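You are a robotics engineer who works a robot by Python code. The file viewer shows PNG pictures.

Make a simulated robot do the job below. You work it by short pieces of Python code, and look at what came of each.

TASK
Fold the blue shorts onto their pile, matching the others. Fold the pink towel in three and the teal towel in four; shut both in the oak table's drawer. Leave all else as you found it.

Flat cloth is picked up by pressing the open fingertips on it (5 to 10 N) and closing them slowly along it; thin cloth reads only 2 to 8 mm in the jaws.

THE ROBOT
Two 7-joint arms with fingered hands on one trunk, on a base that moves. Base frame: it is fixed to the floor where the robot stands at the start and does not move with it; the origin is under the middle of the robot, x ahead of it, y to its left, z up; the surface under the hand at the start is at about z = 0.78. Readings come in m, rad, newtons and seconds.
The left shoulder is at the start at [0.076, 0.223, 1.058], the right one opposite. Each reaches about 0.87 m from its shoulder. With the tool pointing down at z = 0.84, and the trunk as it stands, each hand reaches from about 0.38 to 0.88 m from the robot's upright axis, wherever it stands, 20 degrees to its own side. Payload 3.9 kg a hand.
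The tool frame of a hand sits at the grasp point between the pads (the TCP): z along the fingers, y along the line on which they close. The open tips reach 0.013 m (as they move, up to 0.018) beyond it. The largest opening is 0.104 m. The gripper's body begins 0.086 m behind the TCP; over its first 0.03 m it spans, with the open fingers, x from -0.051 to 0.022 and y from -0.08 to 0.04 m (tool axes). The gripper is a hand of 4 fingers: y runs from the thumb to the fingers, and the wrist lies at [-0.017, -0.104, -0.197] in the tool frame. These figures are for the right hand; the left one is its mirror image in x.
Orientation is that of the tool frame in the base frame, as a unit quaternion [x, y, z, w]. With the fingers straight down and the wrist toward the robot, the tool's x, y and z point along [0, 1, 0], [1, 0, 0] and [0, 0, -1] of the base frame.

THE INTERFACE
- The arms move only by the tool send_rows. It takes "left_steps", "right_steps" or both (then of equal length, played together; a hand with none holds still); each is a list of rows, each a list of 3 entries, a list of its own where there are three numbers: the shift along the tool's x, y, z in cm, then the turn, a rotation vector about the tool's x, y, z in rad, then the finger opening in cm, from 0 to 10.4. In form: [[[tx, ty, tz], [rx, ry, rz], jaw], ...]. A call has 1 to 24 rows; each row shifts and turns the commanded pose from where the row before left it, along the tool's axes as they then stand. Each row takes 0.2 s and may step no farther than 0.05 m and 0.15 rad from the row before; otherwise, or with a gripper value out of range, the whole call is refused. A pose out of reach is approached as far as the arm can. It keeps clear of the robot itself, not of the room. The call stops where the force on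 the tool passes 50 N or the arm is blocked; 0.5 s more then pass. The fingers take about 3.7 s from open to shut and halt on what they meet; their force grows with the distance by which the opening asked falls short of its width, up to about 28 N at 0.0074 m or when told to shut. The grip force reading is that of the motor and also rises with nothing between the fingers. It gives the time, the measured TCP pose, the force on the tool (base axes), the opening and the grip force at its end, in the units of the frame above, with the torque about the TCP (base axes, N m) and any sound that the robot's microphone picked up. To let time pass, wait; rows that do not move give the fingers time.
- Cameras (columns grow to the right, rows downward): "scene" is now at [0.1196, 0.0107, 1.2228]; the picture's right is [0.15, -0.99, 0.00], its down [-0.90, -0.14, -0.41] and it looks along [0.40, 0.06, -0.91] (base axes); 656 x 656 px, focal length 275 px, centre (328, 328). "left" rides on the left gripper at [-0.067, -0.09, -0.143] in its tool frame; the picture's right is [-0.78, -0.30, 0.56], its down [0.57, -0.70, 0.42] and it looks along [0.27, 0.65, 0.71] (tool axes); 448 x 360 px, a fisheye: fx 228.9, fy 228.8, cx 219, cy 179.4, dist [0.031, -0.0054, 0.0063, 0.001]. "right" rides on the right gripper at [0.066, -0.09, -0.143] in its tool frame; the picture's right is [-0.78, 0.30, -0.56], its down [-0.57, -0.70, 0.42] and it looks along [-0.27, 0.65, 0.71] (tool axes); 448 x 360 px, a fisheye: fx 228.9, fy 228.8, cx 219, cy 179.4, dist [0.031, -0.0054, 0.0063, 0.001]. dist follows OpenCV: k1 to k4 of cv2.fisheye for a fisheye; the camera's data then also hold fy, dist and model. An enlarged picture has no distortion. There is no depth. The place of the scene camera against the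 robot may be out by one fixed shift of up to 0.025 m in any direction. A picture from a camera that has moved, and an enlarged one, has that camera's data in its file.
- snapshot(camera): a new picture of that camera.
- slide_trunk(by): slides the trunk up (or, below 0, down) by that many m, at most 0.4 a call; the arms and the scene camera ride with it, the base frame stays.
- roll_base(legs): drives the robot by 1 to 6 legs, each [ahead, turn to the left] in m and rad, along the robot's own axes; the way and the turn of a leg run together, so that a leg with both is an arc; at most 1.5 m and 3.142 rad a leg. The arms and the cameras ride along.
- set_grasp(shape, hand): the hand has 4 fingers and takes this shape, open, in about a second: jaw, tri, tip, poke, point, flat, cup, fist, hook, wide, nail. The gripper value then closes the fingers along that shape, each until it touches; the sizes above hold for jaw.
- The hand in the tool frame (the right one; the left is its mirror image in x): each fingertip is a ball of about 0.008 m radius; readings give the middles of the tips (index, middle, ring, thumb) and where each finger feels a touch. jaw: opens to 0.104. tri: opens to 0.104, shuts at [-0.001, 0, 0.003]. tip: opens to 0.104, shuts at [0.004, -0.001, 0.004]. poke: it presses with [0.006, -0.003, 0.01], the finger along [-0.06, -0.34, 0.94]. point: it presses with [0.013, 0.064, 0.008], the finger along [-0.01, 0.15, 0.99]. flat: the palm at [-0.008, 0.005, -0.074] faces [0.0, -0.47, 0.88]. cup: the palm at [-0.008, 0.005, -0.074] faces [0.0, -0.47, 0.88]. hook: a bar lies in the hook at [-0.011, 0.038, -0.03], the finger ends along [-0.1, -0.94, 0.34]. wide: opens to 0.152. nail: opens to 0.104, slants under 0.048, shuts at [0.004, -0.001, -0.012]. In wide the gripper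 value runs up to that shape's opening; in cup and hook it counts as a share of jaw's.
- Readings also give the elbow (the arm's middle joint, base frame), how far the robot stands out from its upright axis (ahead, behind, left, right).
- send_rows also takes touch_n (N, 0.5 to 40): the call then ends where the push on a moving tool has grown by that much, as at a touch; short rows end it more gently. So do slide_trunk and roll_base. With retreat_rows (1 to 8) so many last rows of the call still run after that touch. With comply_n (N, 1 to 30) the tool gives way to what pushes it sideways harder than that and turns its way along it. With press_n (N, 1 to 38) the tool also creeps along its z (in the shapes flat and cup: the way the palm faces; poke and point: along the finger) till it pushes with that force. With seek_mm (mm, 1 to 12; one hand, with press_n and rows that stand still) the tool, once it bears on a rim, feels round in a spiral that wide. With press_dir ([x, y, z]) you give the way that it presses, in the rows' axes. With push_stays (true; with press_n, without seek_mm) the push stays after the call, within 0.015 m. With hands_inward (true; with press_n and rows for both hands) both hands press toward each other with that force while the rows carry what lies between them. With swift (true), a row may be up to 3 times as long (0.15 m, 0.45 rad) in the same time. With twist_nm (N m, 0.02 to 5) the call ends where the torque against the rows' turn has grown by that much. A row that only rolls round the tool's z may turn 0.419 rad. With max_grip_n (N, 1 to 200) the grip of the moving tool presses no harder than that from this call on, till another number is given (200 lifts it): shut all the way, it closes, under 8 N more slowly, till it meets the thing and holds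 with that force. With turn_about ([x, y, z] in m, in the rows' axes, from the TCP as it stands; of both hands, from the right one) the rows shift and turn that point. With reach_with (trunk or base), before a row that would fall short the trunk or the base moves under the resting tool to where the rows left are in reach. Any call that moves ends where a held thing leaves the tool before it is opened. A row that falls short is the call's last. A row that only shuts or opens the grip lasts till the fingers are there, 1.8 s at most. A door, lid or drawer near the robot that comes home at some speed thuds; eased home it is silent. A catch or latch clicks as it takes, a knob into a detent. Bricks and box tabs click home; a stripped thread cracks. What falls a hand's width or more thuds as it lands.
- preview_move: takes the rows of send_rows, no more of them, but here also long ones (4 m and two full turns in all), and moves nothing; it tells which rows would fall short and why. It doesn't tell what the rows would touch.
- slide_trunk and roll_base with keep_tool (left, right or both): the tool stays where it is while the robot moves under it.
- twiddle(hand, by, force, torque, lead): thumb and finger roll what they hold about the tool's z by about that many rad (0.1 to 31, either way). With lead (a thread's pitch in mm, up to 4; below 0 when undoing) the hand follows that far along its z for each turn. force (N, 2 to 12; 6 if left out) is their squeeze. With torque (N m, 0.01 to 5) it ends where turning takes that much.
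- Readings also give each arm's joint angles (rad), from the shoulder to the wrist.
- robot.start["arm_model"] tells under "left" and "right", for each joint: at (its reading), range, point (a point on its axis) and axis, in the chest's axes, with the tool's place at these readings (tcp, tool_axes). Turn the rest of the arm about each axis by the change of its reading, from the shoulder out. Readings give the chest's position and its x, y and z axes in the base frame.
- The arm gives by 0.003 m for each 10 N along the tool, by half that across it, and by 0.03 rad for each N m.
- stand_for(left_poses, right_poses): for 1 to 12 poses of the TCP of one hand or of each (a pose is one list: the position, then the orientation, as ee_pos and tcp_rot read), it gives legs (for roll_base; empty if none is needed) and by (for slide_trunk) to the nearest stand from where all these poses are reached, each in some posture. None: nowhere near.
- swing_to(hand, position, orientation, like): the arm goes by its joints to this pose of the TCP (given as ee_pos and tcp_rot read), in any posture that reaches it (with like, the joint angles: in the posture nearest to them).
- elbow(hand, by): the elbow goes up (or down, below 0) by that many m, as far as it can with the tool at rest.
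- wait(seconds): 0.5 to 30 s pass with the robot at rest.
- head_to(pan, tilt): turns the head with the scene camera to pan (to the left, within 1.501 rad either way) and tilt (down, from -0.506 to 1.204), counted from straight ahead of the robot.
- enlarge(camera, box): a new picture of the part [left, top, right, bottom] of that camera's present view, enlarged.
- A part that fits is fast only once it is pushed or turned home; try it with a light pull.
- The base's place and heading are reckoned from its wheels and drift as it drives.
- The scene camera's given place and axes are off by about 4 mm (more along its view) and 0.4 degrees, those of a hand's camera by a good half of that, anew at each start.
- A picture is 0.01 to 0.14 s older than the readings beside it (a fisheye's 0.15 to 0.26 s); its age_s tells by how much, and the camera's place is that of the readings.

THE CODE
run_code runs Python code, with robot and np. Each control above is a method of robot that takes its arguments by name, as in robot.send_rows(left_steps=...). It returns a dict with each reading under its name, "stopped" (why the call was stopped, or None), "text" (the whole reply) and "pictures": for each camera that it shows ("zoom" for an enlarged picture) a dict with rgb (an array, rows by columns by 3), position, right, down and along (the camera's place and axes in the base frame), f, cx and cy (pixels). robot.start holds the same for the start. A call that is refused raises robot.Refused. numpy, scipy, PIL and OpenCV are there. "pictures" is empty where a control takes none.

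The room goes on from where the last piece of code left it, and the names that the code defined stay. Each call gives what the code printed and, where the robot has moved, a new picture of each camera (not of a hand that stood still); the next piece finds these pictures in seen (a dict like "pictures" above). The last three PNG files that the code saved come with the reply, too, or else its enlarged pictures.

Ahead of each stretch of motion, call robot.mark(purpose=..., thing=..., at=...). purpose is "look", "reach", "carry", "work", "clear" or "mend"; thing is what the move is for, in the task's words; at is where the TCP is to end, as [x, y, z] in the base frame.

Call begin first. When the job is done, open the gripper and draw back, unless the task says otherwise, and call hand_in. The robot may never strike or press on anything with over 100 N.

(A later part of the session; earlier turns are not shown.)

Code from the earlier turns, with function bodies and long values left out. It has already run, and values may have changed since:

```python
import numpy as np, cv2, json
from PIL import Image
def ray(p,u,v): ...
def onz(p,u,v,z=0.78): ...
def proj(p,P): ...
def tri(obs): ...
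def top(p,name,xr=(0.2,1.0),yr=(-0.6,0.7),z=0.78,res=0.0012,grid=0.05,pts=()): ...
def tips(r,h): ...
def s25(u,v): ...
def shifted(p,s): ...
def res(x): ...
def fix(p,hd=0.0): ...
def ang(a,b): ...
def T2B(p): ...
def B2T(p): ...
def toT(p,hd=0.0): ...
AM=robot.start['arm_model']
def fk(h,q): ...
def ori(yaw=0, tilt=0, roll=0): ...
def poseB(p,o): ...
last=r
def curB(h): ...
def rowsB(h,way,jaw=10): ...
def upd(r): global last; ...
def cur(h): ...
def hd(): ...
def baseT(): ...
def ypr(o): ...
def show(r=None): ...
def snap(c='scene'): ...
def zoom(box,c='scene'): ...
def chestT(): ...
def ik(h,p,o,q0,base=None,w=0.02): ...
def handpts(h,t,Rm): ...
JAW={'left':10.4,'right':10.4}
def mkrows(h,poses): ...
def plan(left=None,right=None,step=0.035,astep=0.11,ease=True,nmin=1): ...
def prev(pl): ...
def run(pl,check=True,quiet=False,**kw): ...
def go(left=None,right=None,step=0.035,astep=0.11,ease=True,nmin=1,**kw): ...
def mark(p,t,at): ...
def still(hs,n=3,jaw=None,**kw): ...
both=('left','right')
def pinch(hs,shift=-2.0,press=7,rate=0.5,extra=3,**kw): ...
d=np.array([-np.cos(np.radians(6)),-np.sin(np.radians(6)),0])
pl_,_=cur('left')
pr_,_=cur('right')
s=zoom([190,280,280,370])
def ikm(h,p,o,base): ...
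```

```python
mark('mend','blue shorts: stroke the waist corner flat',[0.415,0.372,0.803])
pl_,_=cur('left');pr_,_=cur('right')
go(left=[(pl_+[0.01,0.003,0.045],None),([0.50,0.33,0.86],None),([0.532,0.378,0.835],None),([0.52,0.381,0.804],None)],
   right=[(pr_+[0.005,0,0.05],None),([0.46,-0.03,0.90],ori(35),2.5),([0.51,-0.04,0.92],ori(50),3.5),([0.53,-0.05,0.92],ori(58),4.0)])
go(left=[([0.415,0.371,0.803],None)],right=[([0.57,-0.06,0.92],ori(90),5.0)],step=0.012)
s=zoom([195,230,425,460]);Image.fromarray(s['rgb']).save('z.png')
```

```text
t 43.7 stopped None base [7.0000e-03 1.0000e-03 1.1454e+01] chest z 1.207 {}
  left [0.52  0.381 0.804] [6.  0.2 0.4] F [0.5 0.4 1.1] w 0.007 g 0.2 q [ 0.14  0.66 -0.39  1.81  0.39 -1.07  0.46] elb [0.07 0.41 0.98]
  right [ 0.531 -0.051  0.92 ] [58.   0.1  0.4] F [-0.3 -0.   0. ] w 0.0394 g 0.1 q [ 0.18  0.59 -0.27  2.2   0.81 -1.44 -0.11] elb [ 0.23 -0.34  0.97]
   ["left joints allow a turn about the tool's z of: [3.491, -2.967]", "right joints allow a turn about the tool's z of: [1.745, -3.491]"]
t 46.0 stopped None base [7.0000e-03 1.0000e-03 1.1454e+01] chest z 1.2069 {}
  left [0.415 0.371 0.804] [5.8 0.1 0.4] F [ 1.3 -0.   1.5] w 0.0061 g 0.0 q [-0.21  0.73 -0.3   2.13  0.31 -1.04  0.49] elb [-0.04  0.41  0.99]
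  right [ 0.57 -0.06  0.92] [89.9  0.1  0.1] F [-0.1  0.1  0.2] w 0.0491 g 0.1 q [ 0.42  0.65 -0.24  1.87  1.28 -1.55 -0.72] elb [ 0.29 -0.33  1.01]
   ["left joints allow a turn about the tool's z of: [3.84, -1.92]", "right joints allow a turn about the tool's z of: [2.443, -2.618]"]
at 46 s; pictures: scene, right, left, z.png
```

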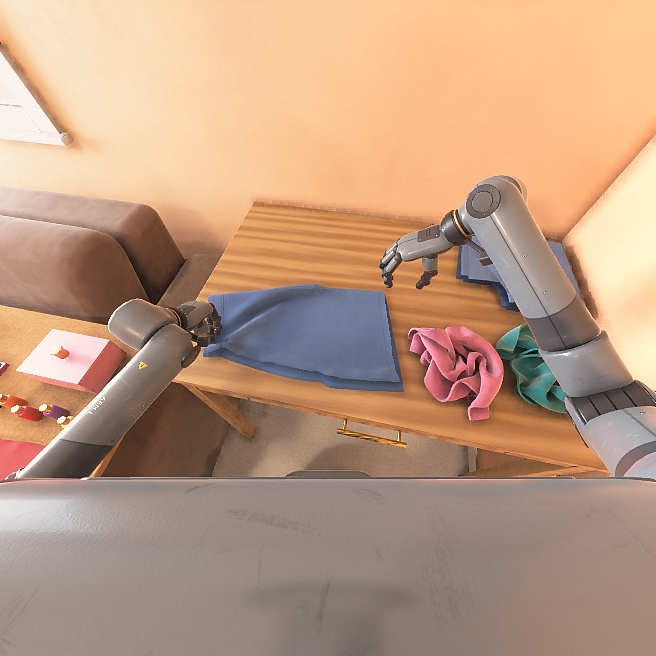

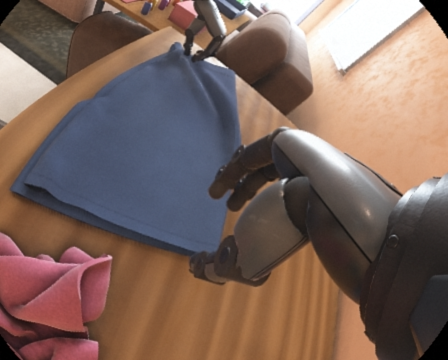

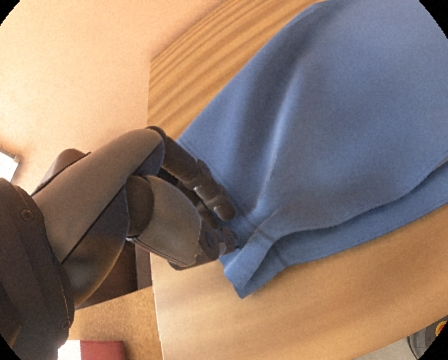

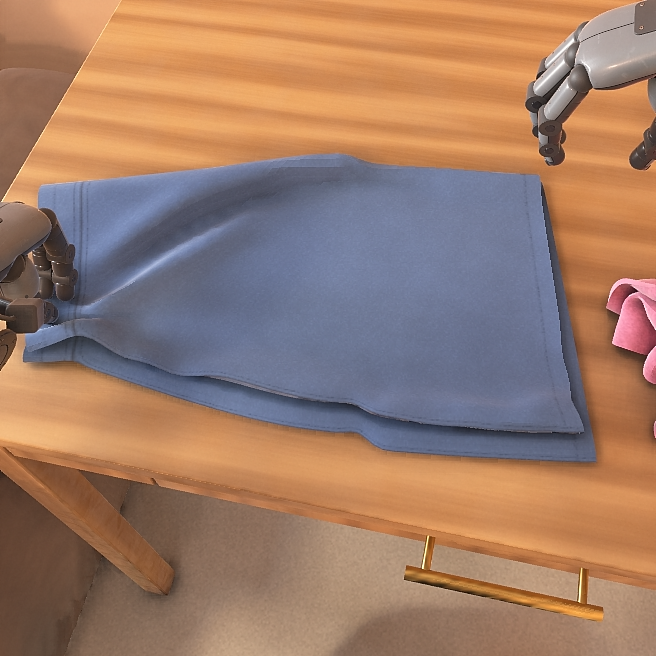

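```python
s=zoom([180,230,420,470]);top(s,'t0.png',xr=(0.28,0.72),yr=(-0.15,0.5),z=0.79,res=0.0006)
zl=zoom([170,170,330,330],'left');Image.fromarray(zl['rgb']).save('zl.png')
zr=zoom([130,0,250,120],'right');Image.fromarray(zr['rgb']).save('zr.png')
```

```text
at 46 s; pictures: t0.png, zl.png, zr.png
```

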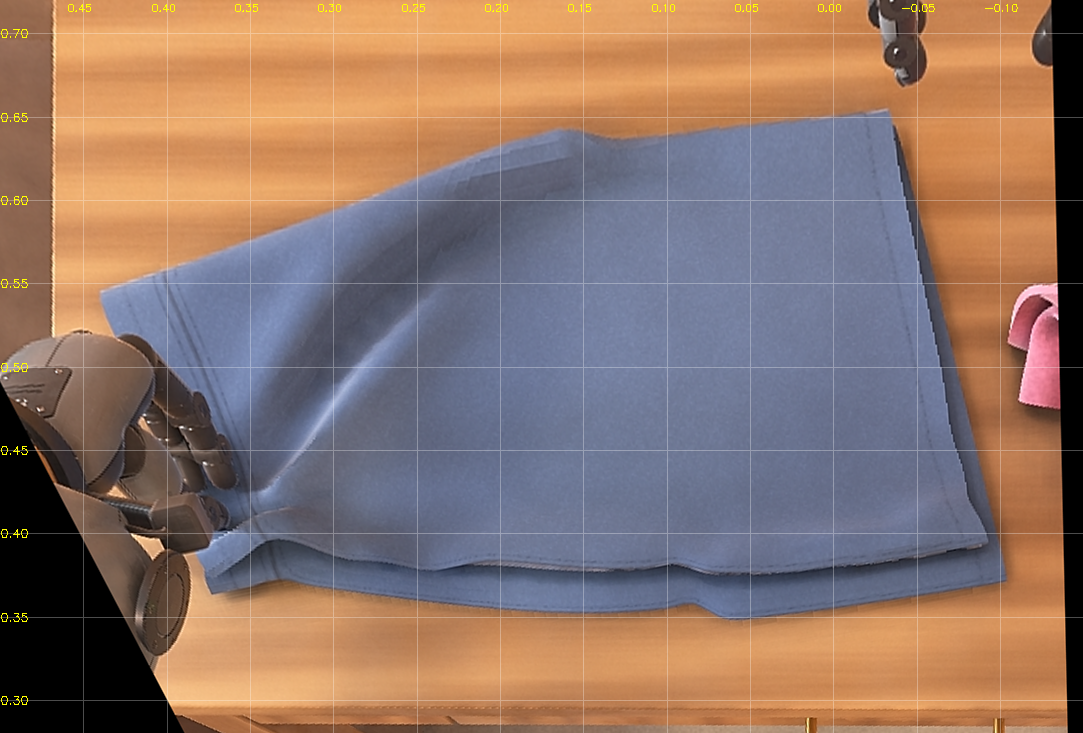

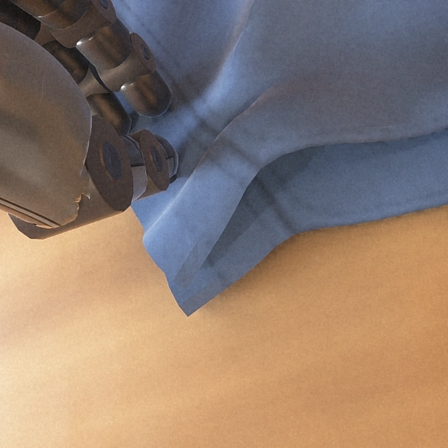

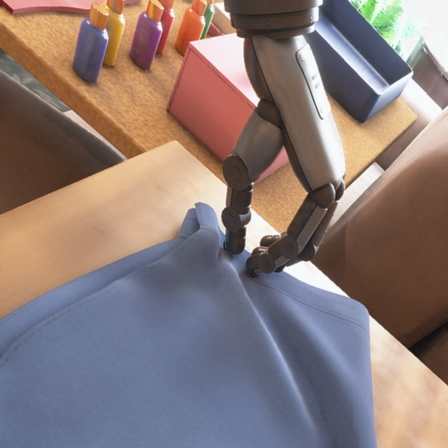

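```python
pl_,_=cur('left');db=np.array([-0.94,-0.34,0])
go(left=[(pl_+[0,0,0.004],None),(pl_+[0,0,0.005]+db*0.03,None),(pl_+[0,0,0.004]+db*0.06,None)],step=0.01)
s=zoom([180,230,420,470]);top(s,'t0.png',xr=(0.28,0.72),yr=(-0.15,0.5),z=0.79,res=0.0008)
zr=zoom([120,0,240,120],'right');Image.fromarray(zr['rgb']).save('zr.png')
```

```text
t 47.8 stopped None base [7.0000e-03 1.0000e-03 1.1454e+01] chest z 1.2071 {}
  left [0.359 0.351 0.807] [5.8 0.1 0.4] F [0.4 0.3 0.4] w 0.005 g 0.0 q [-0.41  0.75 -0.29  2.3   0.22 -1.02  0.52] elb [-0.09  0.4   1.  ]
  right [ 0.57  -0.059  0.92 ] [89.8  0.1  0.1] F [-0.1  0.1  0.2] w 0.0491 g 0.1 q [ 0.42  0.65 -0.24  1.87  1.28 -1.55 -0.72] elb [ 0.29 -0.33  1.01]
   ["left joints allow a turn about the tool's z of: [4.189, -1.92]"]
at 48 s; pictures: scene, left, t0.png, zr.png
```

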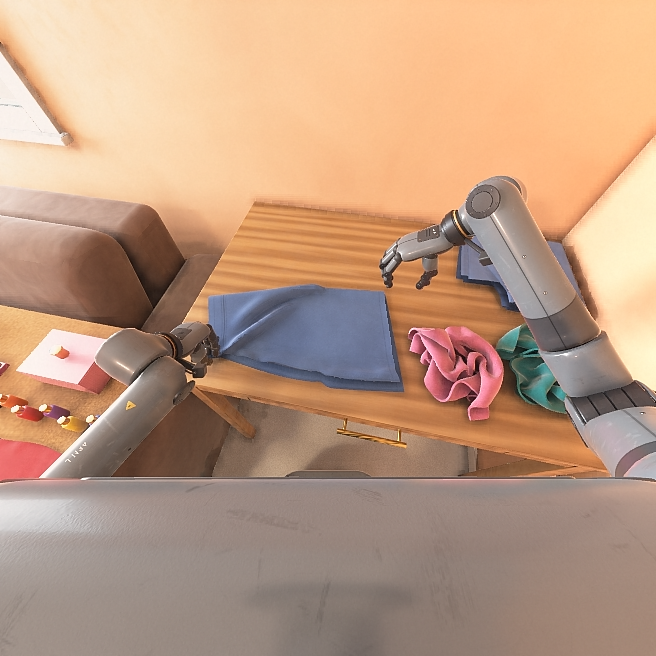

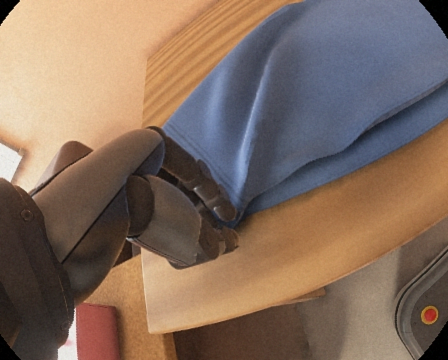

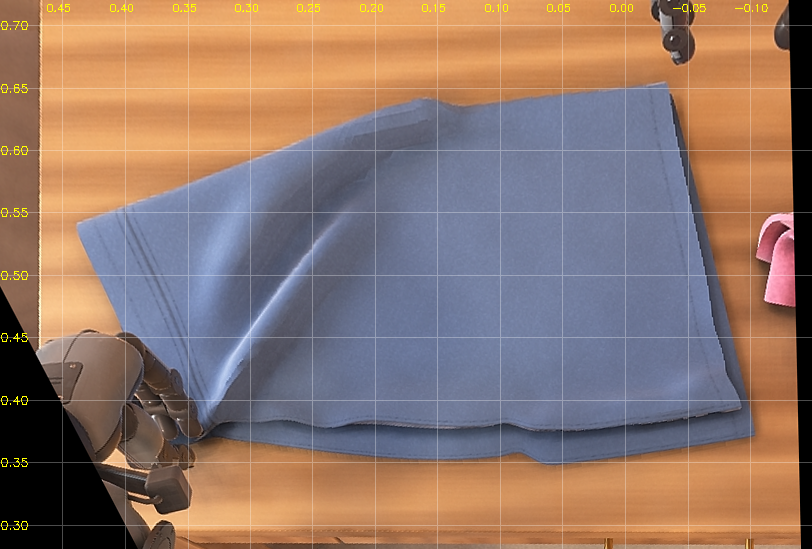

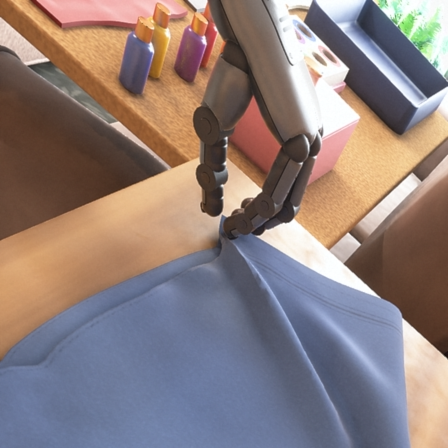

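```python
u=np.array([-np.sin(np.radians(13.4)),np.cos(np.radians(13.4)),0])
gR=np.array([0.615,-0.043,0.815])+u*0.039;gL=np.array([0.422,-0.085,0.815])+u*0.039
mark('reach','blue shorts, both hem corners',gR)
pl_,_=cur('left')
go(left=[(pl_+[0,0,0.04],None),([0.39,0.2,0.91],ori(-35),4.0),([0.38,0.02,0.92],ori(-70),5.5)],right=[(None,None),([0.56,-0.10,0.92],ori(88),5.5),([0.55,-0.16,0.93],ori(86),5.5)],quiet=True)
show(robot.roll_base(legs=[[0.055,0.29]]))
s=snap();top(s,'t0.png',xr=(0.25,0.75),yr=(-0.2,0.5),z=0.79,res=0.0008)
```

```text
t 53.0 stopped None base [5.5000e-02 1.8000e-02 2.8471e+01] chest z 1.207 {}
  left [0.409 0.148 0.92 ] [-52.9   0.1  -0. ] F [0.  0.  0.1] w 0.0541 g 0.0 q [ 0.51  0.6  -0.9   2.33  0.87 -1.33 -0.02] elb [0.09 0.44 1.  ]
  right [0.625 0.024 0.93 ] [ 1.033e+02 -1.000e-01 -3.000e-01] F [-0.2 -0.   0.2] w 0.0539 g 0.1 q [ 0.22  0.79 -0.01  1.97  1.4  -1.6  -0.79] elb [ 0.4  -0.28  1.01]
at 53 s; pictures: scene, right, left, t0.png
```

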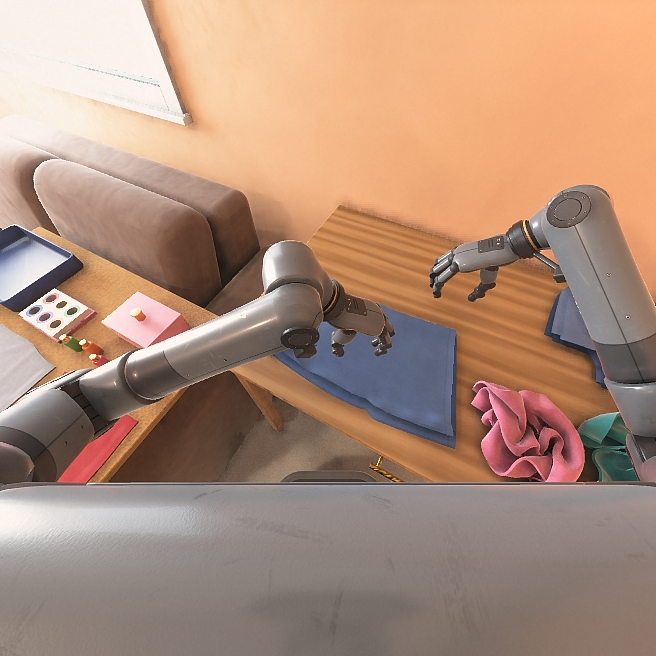

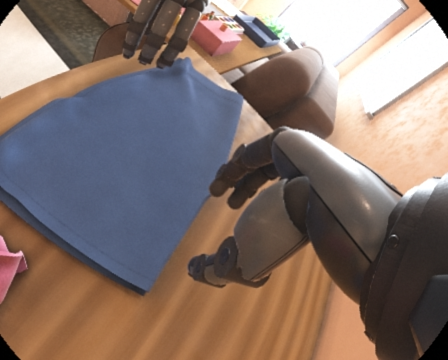

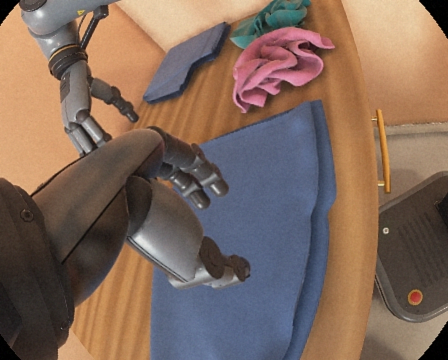

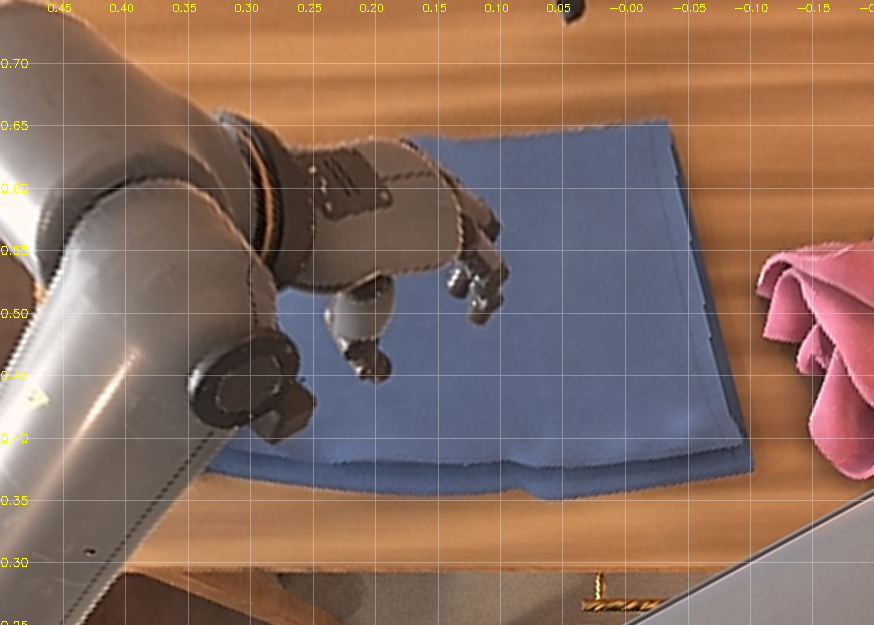

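```python
cr=snap('right');cl=snap('left')
print(onz(cr,147,291,0.79).round(3),onz(cl,320,100,0.784).round(3),onz(cl,309,102,0.792).round(3))
go(left=[(gL+[0,0.03,0.05],ori(-74),5.5),(gL,ori(-76.6),5.5)],right=[(gR+[0,0.005,0.05],ori(103.4),5.5),(gR,ori(103.4),5.5)],quiet=True)
def press(hs,n=7,dz=0.8):
    upd(robot.send_rows(**{h+'_steps':[[[0,0,dz/2],[0,0,0],JAW[h]]]*2+[[[0,0,0],[0,0,0],JAW[h]]]*3 for h in hs},press_n=n));show()
press(both)
print(B2T(tips(last,'right')).round(3),B2T(tips(last,'left')).round(3))
```

```text
[ 0.645 -0.023  0.79 ] [ 0.369 -0.1    0.784] [ 0.386 -0.092  0.792]
t 56.7 stopped None base [5.5000e-02 1.8000e-02 2.8471e+01] chest z 1.2074 {}
  left [ 0.413 -0.048  0.797] [-76.3   0.1   0.2] F [0.3 1.4 7.5] w 0.0546 g 0.0 q [ 0.66  0.13 -1.34  1.77  0.8  -1.07 -0.25] elb [0.18 0.33 0.98]
  right [ 0.605 -0.006  0.798] [103.4   0.3  -0.4] F [-0.7 -1.2  6.6] w 0.054 g 0.0 q [ 0.02  0.72 -0.09  1.85  1.29 -1.4  -1.04] elb [ 0.35 -0.29  0.99]
   ["left joints allow a turn about the tool's z of: [1.222, -1.222]", "right joints allow a turn about the tool's z of: [1.396, -2.618]"]
[[ 0.588  0.025  0.794]
 [ 0.608  0.031  0.795]
 [ 0.628  0.036  0.797]
 [ 0.613 -0.04   0.795]] [[ 0.412 -0.083  0.793]
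 [ 0.431 -0.08   0.793]
 [ 0.454 -0.074  0.798]
 [ 0.404 -0.011  0.794]]
at 57 s; pictures: scene, right, left
```

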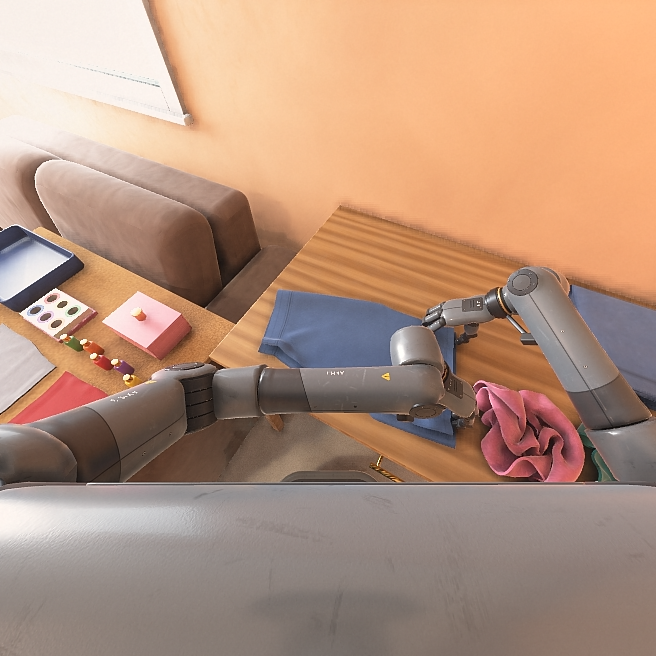

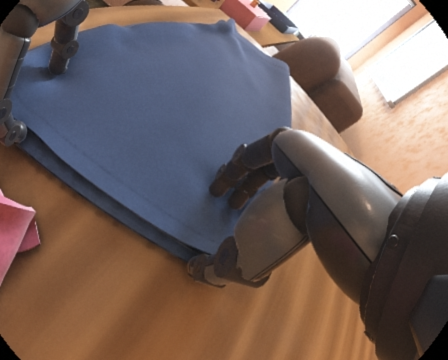

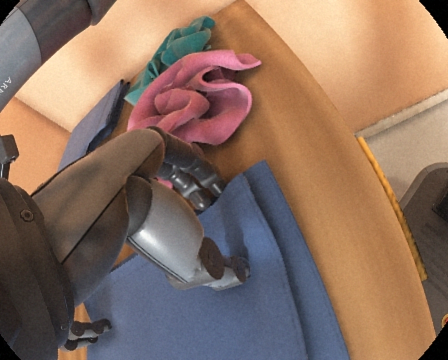

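```python
def pinch(hs,side=-1,wend=1.2,press=7,rate=0.5,extra=2,**kw):
    # side -1: thumb stays still; +1: fingers stay still; 0: both move
    steps={}
    n=max(int(np.ceil(JAW[h]/rate)) for h in hs)
    for h in hs:
        sd=side[h] if isinstance(side,dict) else side
        j=JAW[h]*(1-np.arange(n+1)/n);y=sd*(JAW[h]-np.maximum(j,wend))/2
        steps[h+'_steps']=[[[0,float(y[i+1]-y[i]),0],[0,0,0],float(j[i+1])] for i in range(n)]+[[[0,0,0],[0,0,0],0]]*extra
        JAW[h]=0.0
    if press: kw['press_n']=press
    r=upd(robot.send_rows(**steps,**kw));show();return r
mark('work','blue shorts: pinch both hems',gR+u*0.02)
pinch(both,side={'left':-1,'right':1})
a=zoom([150,150,290,300],'right');b=zoom([158,130,298,280],'left');
```

```text
t 59.8 stopped None base [5.5000e-02 1.8000e-02 2.8471e+01] chest z 1.2073 {}
  left [ 0.408 -0.029  0.797] [-76.4   0.5   0.2] F [ 1.5 -2.   7.7] w 0.0091 g 28.1 q [ 0.64  0.2  -1.33  1.83  0.82 -1.07 -0.27] elb [0.17 0.35 0.98]
  right [0.6   0.016 0.796] [103.6   0.2  -0.3] F [-1.4 -1.5  8.5] w 0.0082 g 28.2 q [ 0.05  0.7  -0.14  1.86  1.25 -1.39 -1.  ] elb [ 0.35 -0.28  0.98]
   ["left joints allow a turn about the tool's z of: [1.571, -1.396]", "right joints allow a turn about the tool's z of: [1.396, -2.793]"]
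at 60 s; pictures: scene, right, left, 111_zoom.png, 112_zoom.png
```

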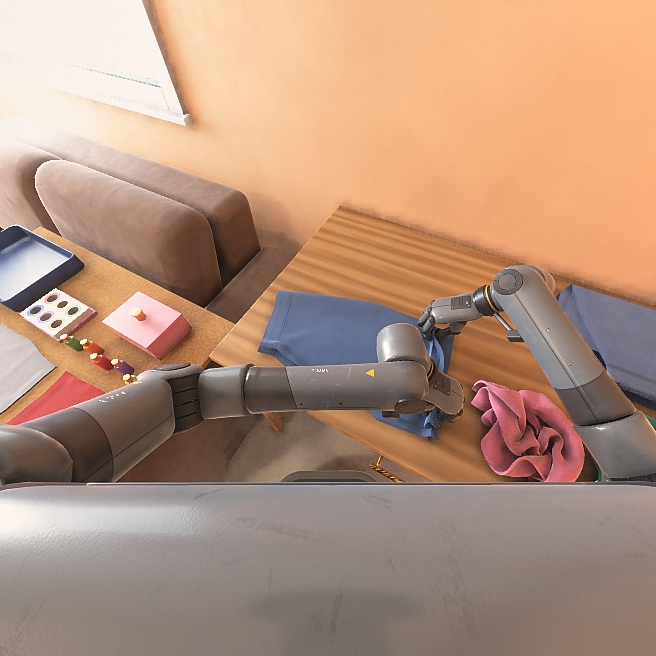

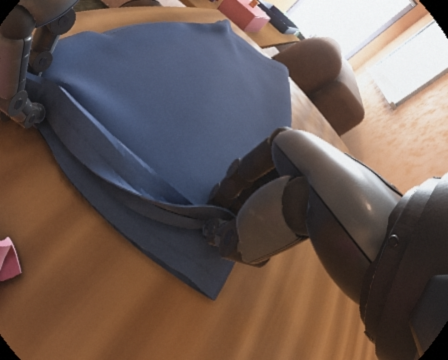

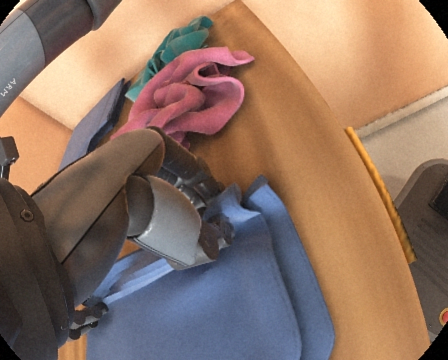

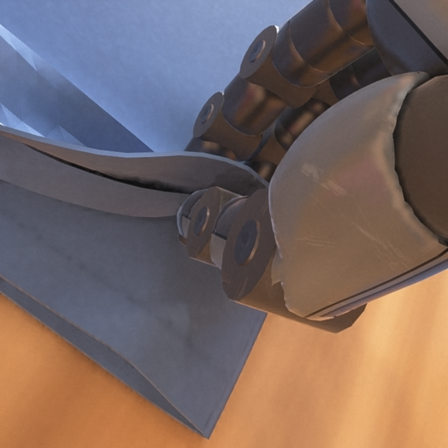

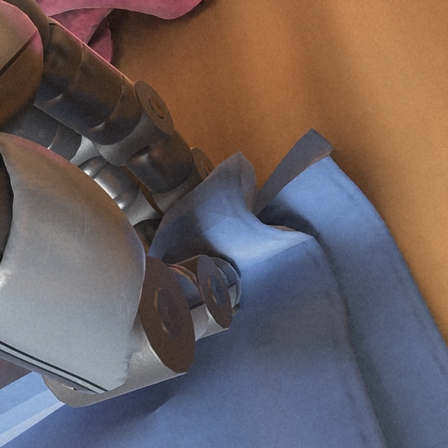

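```python
e1=onz(a,0,290,0.784);e2=onz(a,208,437,0.783);pr_,o=cur('right')
print(e1.round(3),e2.round(3),(pr_-e1)@u,(pr_-e2)@u, B2T(tips(last,'right')).round(3))
print([k for k in last if 'right' in k])
```

```text
[ 0.567 -0.047  0.784] [ 0.634 -0.038  0.783] 0.05391680032245873 0.06029420933985576 [[0.59  0.024 0.794]
 [0.608 0.029 0.794]
 [0.627 0.032 0.795]
 [0.6   0.012 0.796]]
['right_ee_pos', 'right_tcp_rot', 'right_contact_force', 'right_mean force', 'right_wrist_torque', 'right_grip_width', 'right_gripper_force', 'right_shape', 'right_fingertips', 'right_joint angles', 'right_elbow', "right joints allow a turn about the tool's z of"]
at 60 s; pictures: none, as the robot has not moved
```

```python
mark('mend','blue shorts: take both hems in the right hand',pr_)
go(right=[(pr_-u*0.004+[0,0,0.006],ori(103.4,1),2.0),(pr_-u*0.014+[0,0,0.009],ori(103.4,5),5.1)],nmin=9,ease=False,quiet=True)
press(['right'],n=8,dz=0.6)
a=zoom([130,150,290,310],'right')
```

```text
t 63.3 stopped None base [5.5000e-02 1.8000e-02 2.8471e+01] chest z 1.2073 {}
  left [ 0.408 -0.028  0.797] [-76.4   0.5   0.2] F [ 0.8 -1.2  8.5] w 0.0074 g 28.1 q [ 0.64  0.2  -1.33  1.83  0.82 -1.07 -0.27] elb [0.17 0.35 0.98]
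  right [0.603 0.002 0.797] [1.032e+02 4.300e+00 1.000e-01] F [-0.3 -1.4  9.8] w 0.0514 g 0.0 q [ 0.02  0.7  -0.07  1.82  1.34 -1.39 -1.08] elb [ 0.34 -0.29  0.99]
   ['right_touch: [-, -, -, [0.0041, -0.0393, 0.0121]]', "right joints allow a turn about the tool's z of: [1.571, -2.618]"]
at 63 s; pictures: scene, right, 117_zoom.png
```

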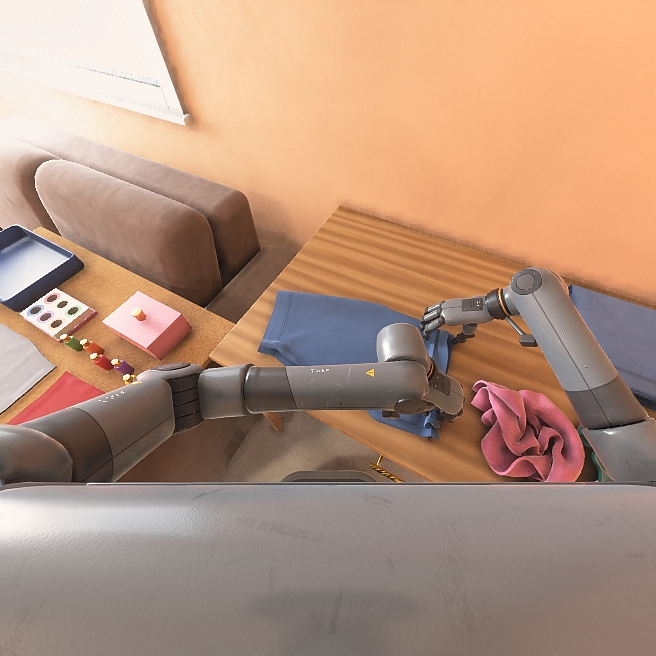

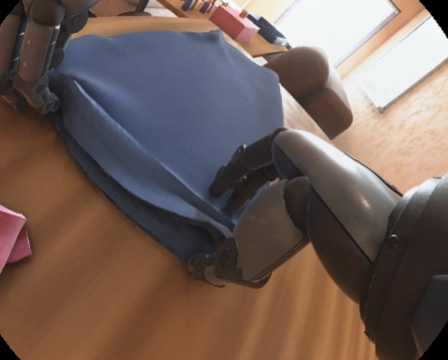

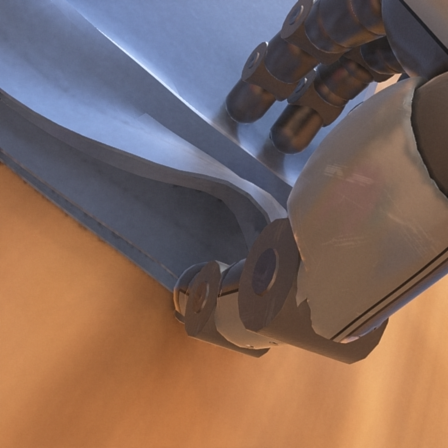

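```python
pinch(['right'],side=1,press=8)
a=zoom([130,150,290,310],'right')
```

```text
t 66.4 stopped None base [5.5000e-02 1.8000e-02 2.8471e+01] chest z 1.2073 {}
  left [ 0.408 -0.028  0.797] [-76.4   0.4   0.1] F [ 1.  -1.1  8.6] w 0.0074 g 27.7 q [ 0.64  0.2  -1.33  1.83  0.82 -1.07 -0.27] elb [0.17 0.35 0.98]
  right [0.599 0.022 0.796] [1.032e+02 5.000e+00 1.000e-01] F [-0.7 -2.1  8.3] w 0.0094 g 27.7 q [ 0.04  0.67 -0.1   1.83  1.32 -1.37 -1.05] elb [ 0.35 -0.28  0.98]
   ["right joints allow a turn about the tool's z of: [1.396, -2.618]"]
at 66 s; pictures: scene, right, 120_zoom.png
```

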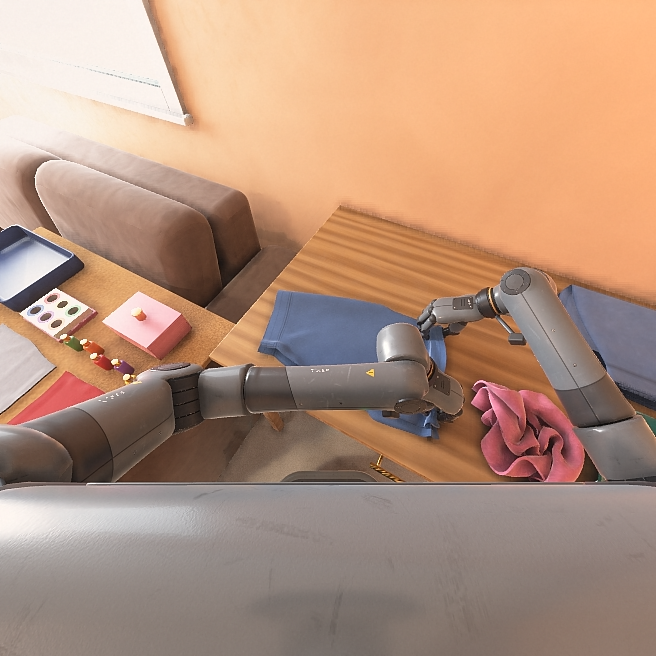

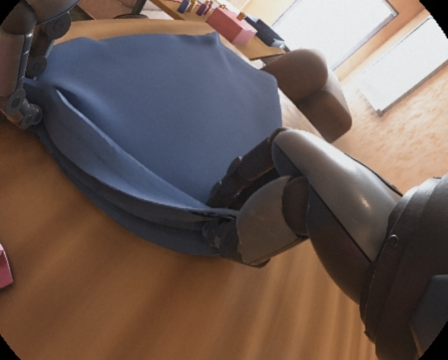

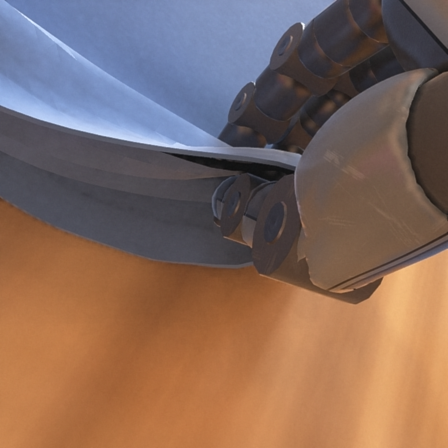

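```python
pL0,oL=cur('left');pR0,oR=cur('right');pL0[2]=pR0[2]=0.797
oL=ori(-76.6);oR=ori(103.4)
mark('work','fold the blue shorts across',pR0+u*0.276)
Z=np.array([0,0,1.])
go(left=[(pL0+u*0.012+Z*0.04,oL),(pL0+u*0.06+Z*0.095,oL)],right=[(pR0+u*0.012+Z*0.04,ori(103.4,3)),(pR0+u*0.058+Z*0.092,oR)],step=0.02)
s=zoom([250,270,480,500]);Image.fromarray(s['rgb']).save('z.png')
```

```text
t 68.4 stopped None base [5.5000e-02 1.8000e-02 2.8471e+01] chest z 1.2072 {}
  left [0.394 0.031 0.888] [-76.4  -0.4  -0. ] F [ 0.5 -0.  -0.5] w 0.0072 g 28.8 q [ 0.69  0.38 -1.16  2.14  0.96 -1.26 -0.21] elb [0.17 0.4  1.  ]
  right [0.586 0.078 0.885] [ 1.034e+02  1.000e-01 -0.000e+00] F [-0.2  0.1 -0.5] w 0.0067 g 27.8 q [ 0.19  0.7  -0.18  2.02  1.25 -1.49 -0.72] elb [ 0.38 -0.26  0.99]
   ["left joints allow a turn about the tool's z of: [1.571, -1.222]", "right joints allow a turn about the tool's z of: [1.396, -2.793]"]
at 68 s; pictures: scene, right, left, z.png
```

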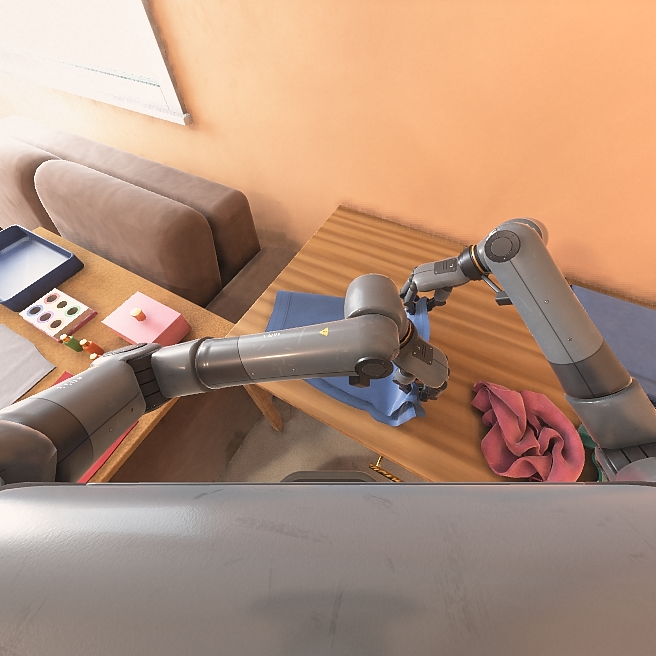

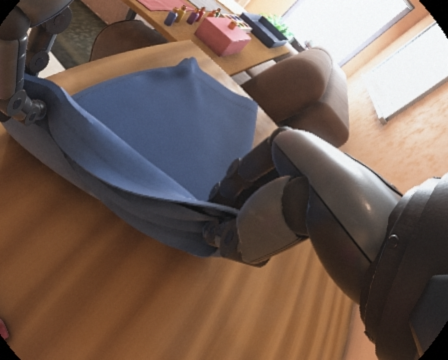

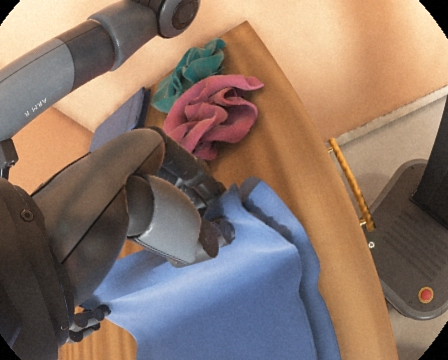

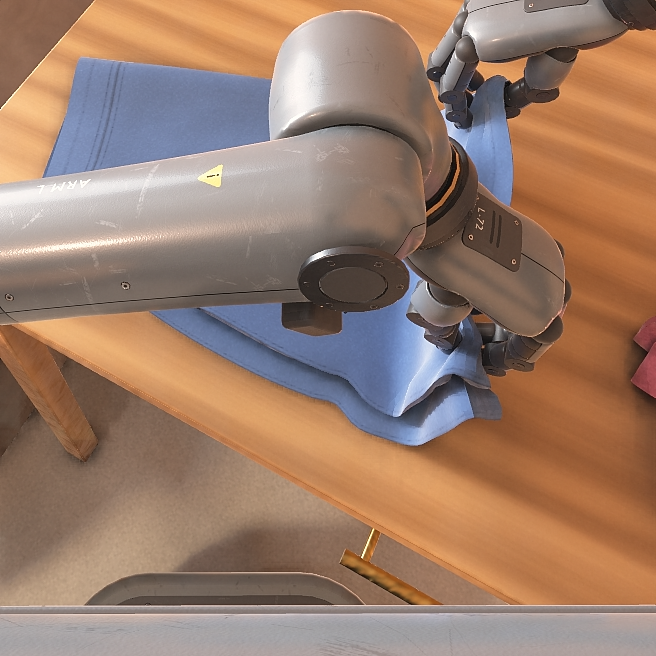

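```python
go(left=[(pL0+u*0.14+Z*0.118,oL),(pL0+u*0.23+Z*0.09,oL),(pL0+u*0.288+Z*0.028,oL)],right=[(pR0+u*0.135+Z*0.112,oR),(pR0+u*0.22+Z*0.087,oR),(pR0+u*0.274+Z*0.028,oR)],step=0.025)
s=zoom([230,260,460,490]);Image.fromarray(s['rgb']).save('z.png')
```

```text
t 71.7 stopped None base [5.5000e-02 1.8000e-02 2.8471e+01] chest z 1.2067 {}
  left [0.342 0.253 0.824] [-76.8  -0.1  -0.1] F [ 0.6 -0.1 -0.3] w 0.0072 g 28.3 q [ 0.36  0.95 -0.83  2.24  1.34 -1.17 -0.81] elb [0.01 0.49 1.04]
  right [0.535 0.288 0.824] [ 1.033e+02 -1.000e-01  2.000e-01] F [-0.3  0.3  0.1] w 0.0067 g 28.2 q [ 0.52  0.35 -0.63  1.64  0.92 -1.25 -0.52] elb [ 0.41 -0.12  0.98]
   ["left joints allow a turn about the tool's z of: [1.745, -2.793]", "right joints allow a turn about the tool's z of: [1.571, -1.745]"]
at 72 s; pictures: scene, right, left, z.png
```

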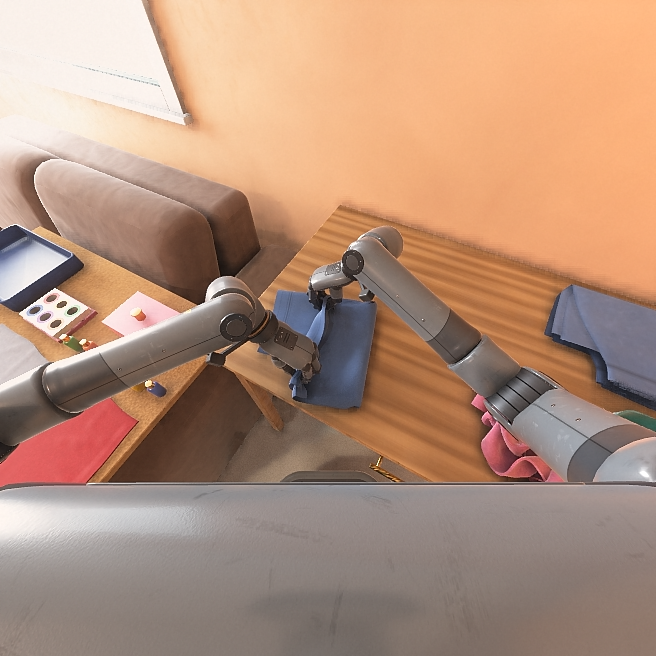

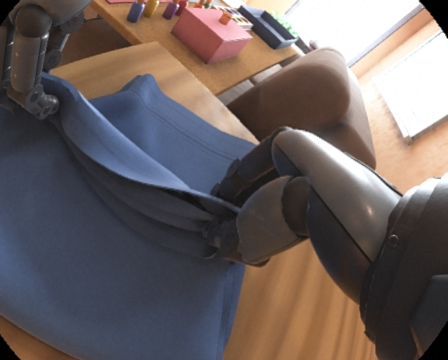

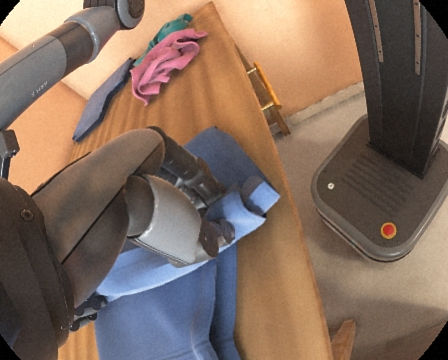

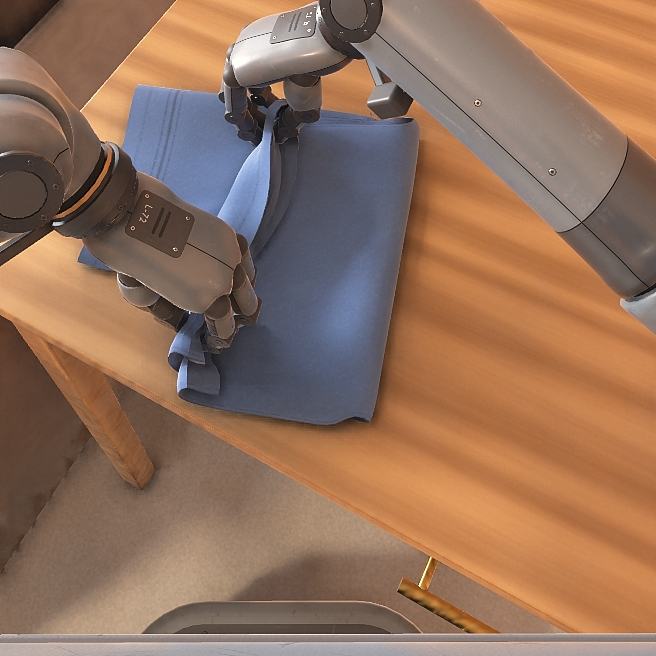

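```python
pL1,_=cur('left');pR1,_=cur('right');pL1[2]=pR1[2]=0.815
mark('work','blue shorts: lay the hems flat',pR1+u*0.11)
go(left=[(pL1+u*0.012,oL,3.2)],right=[(pR1+u*0.012,oR,3.2)],nmin=7,ease=False)
go(left=[(pL1+u*0.065-Z*0.002,oL,3.2)],right=[(pR1+u*0.065-Z*0.002,oR,3.2)],step=0.012)
s=zoom([230,260,460,490]);Image.fromarray(s['rgb']).save('z.png')
```

```text
t 73.5 stopped None base [5.5000e-02 1.8000e-02 2.8471e+01] chest z 1.2067 {}
  left [0.339 0.264 0.816] [-76.8  -0.1  -0.1] F [0. 0. 0.] w 0.0311 g 0.1 q [ 0.35  0.96 -0.82  2.22  1.36 -1.16 -0.85] elb [0.   0.49 1.04]
  right [0.531 0.3   0.816] [ 1.034e+02 -1.000e-01  1.000e-01] F [ 0.2 -0.1  0.1] w 0.029 g 0.1 q [ 0.54  0.32 -0.65  1.6   0.91 -1.23 -0.52] elb [ 0.41 -0.11  0.98]
   ["left joints allow a turn about the tool's z of: [1.745, -2.793]", "right joints allow a turn about the tool's z of: [1.571, -1.396]"]
t 75.2 stopped None base [5.5000e-02 1.8000e-02 2.8471e+01] chest z 1.2073 {}
  left [0.326 0.316 0.812] [-76.4   0.2   0.1] F [ 0.1 -0.1 -0.1] w 0.0313 g 0.0 q [ 0.3   1.06 -0.72  2.18  1.5  -1.15 -1.  ] elb [-0.02  0.5   1.07]
  right [0.52  0.35  0.812] [ 1.034e+02 -1.000e-01 -2.000e-01] F [-0.4 -0.2  0. ] w 0.0298 g 0.0 q [ 0.65  0.22 -0.72  1.44  0.88 -1.16 -0.48] elb [ 0.41 -0.07  0.99]
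   ["left joints allow a turn about the tool's z of: [1.92, -2.967]", "right joints allow a turn about the tool's z of: [1.396, -1.047]"]
at 75 s; pictures: scene, right, left, z.png
```

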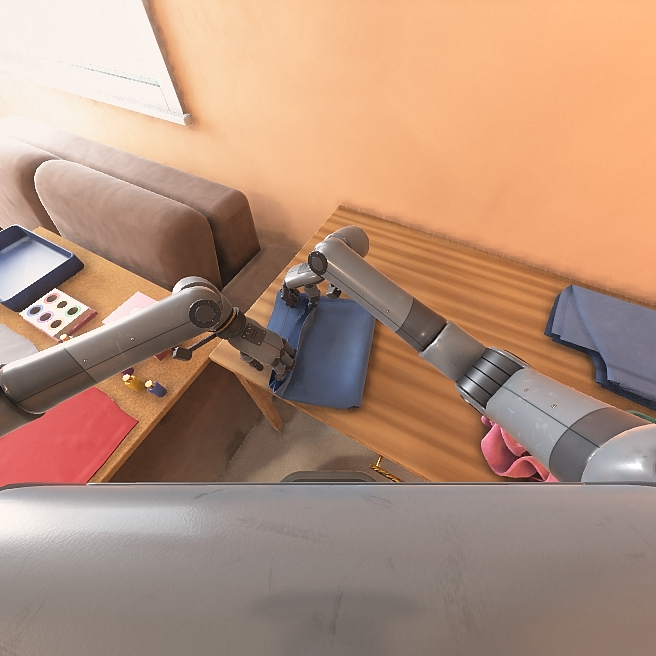

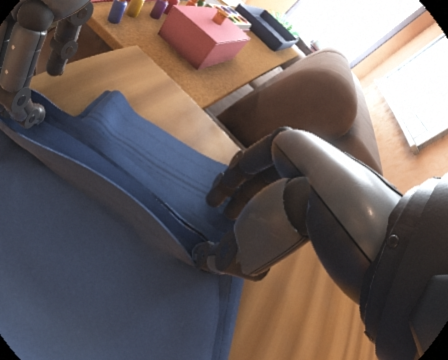

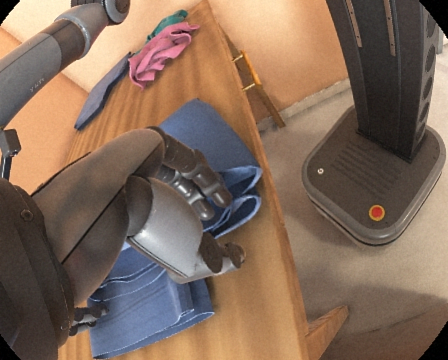

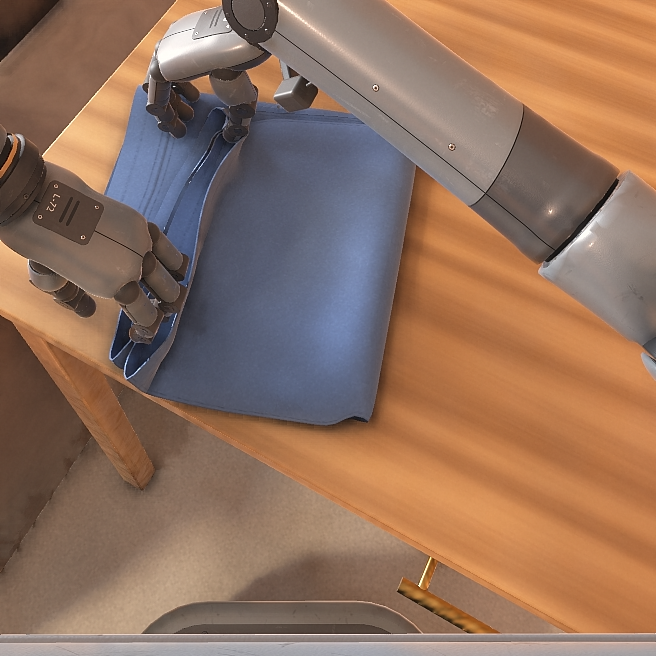

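```python
pL2,_=cur('left');pR2,_=cur('right');pL2[2]=0.809;pR2[2]=0.812
go(left=[(pL2+u*0.045,oL,3.2),(pL2+u*0.05+Z*0.03,oL,2.5),(pL2+u*0.0+Z*0.07,oL,1.5)],right=[(pR2+u*0.04,oR,3.2),(pR2+u*0.045+Z*0.03,oR,2.5),(pR2-u*0.01+Z*0.07,oR,1.5)],step=0.015)
s=zoom([230,260,460,490]);Image.fromarray(s['rgb']).save('z.png')
```

```text
t 78.2 stopped None base [5.5000e-02 1.8000e-02 2.8471e+01] chest z 1.2078 {}
  left [0.325 0.316 0.88 ] [-76.6   0.1  -0.1] F [-0.   0.2 -0.3] w 0.0148 g 0.1 q [ 0.34  1.15 -0.61  2.3   1.62 -1.22 -0.91] elb [-0.02  0.52  1.1 ]
  right [0.523 0.34  0.882] [1.033e+02 0.000e+00 1.000e-01] F [ 0.   0.1 -0.1] w 0.0133 g 0.0 q [ 0.74  0.37 -0.76  1.61  1.01 -1.22 -0.34] elb [ 0.45 -0.09  1.02]
   ["left joints allow a turn about the tool's z of: [2.967, -0.698]", "right joints allow a turn about the tool's z of: [1.745, -1.396]"]
at 78 s; pictures: scene, right, left, z.png
```

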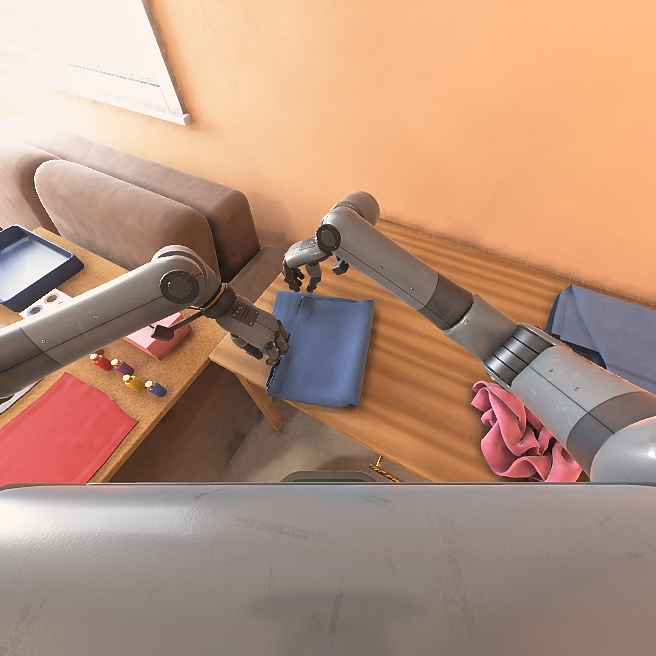

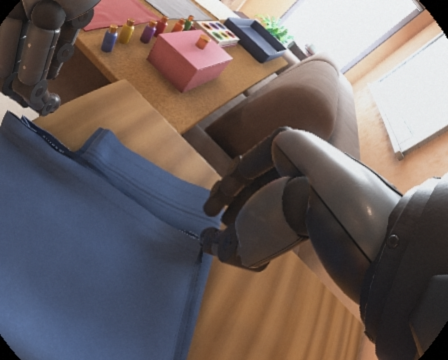

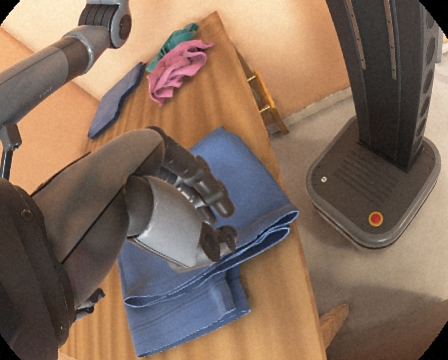

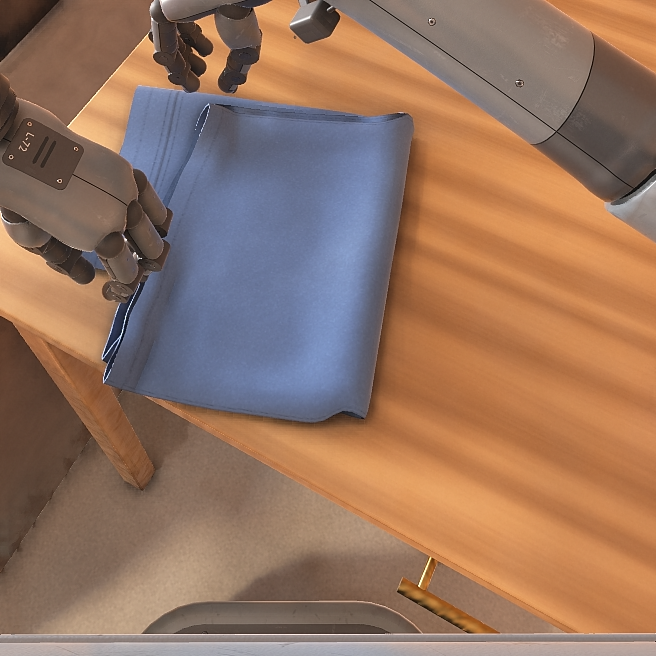

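```python
top(s,'t0.png',xr=(0.22,0.72),yr=(0.0,0.5),z=0.795,res=0.0007)
cl=snap('left');cr=snap('right')
a=top(cl,None,xr=(0.22,0.72),yr=(0.0,0.5),z=0.795,res=0.001);b=top(cr,None,xr=(0.22,0.72),yr=(0.0,0.5),z=0.795,res=0.001)
Image.fromarray(np.hstack([a,b])).save('t1.png')
```

```text
at 78 s; pictures: t0.png, t1.png
```

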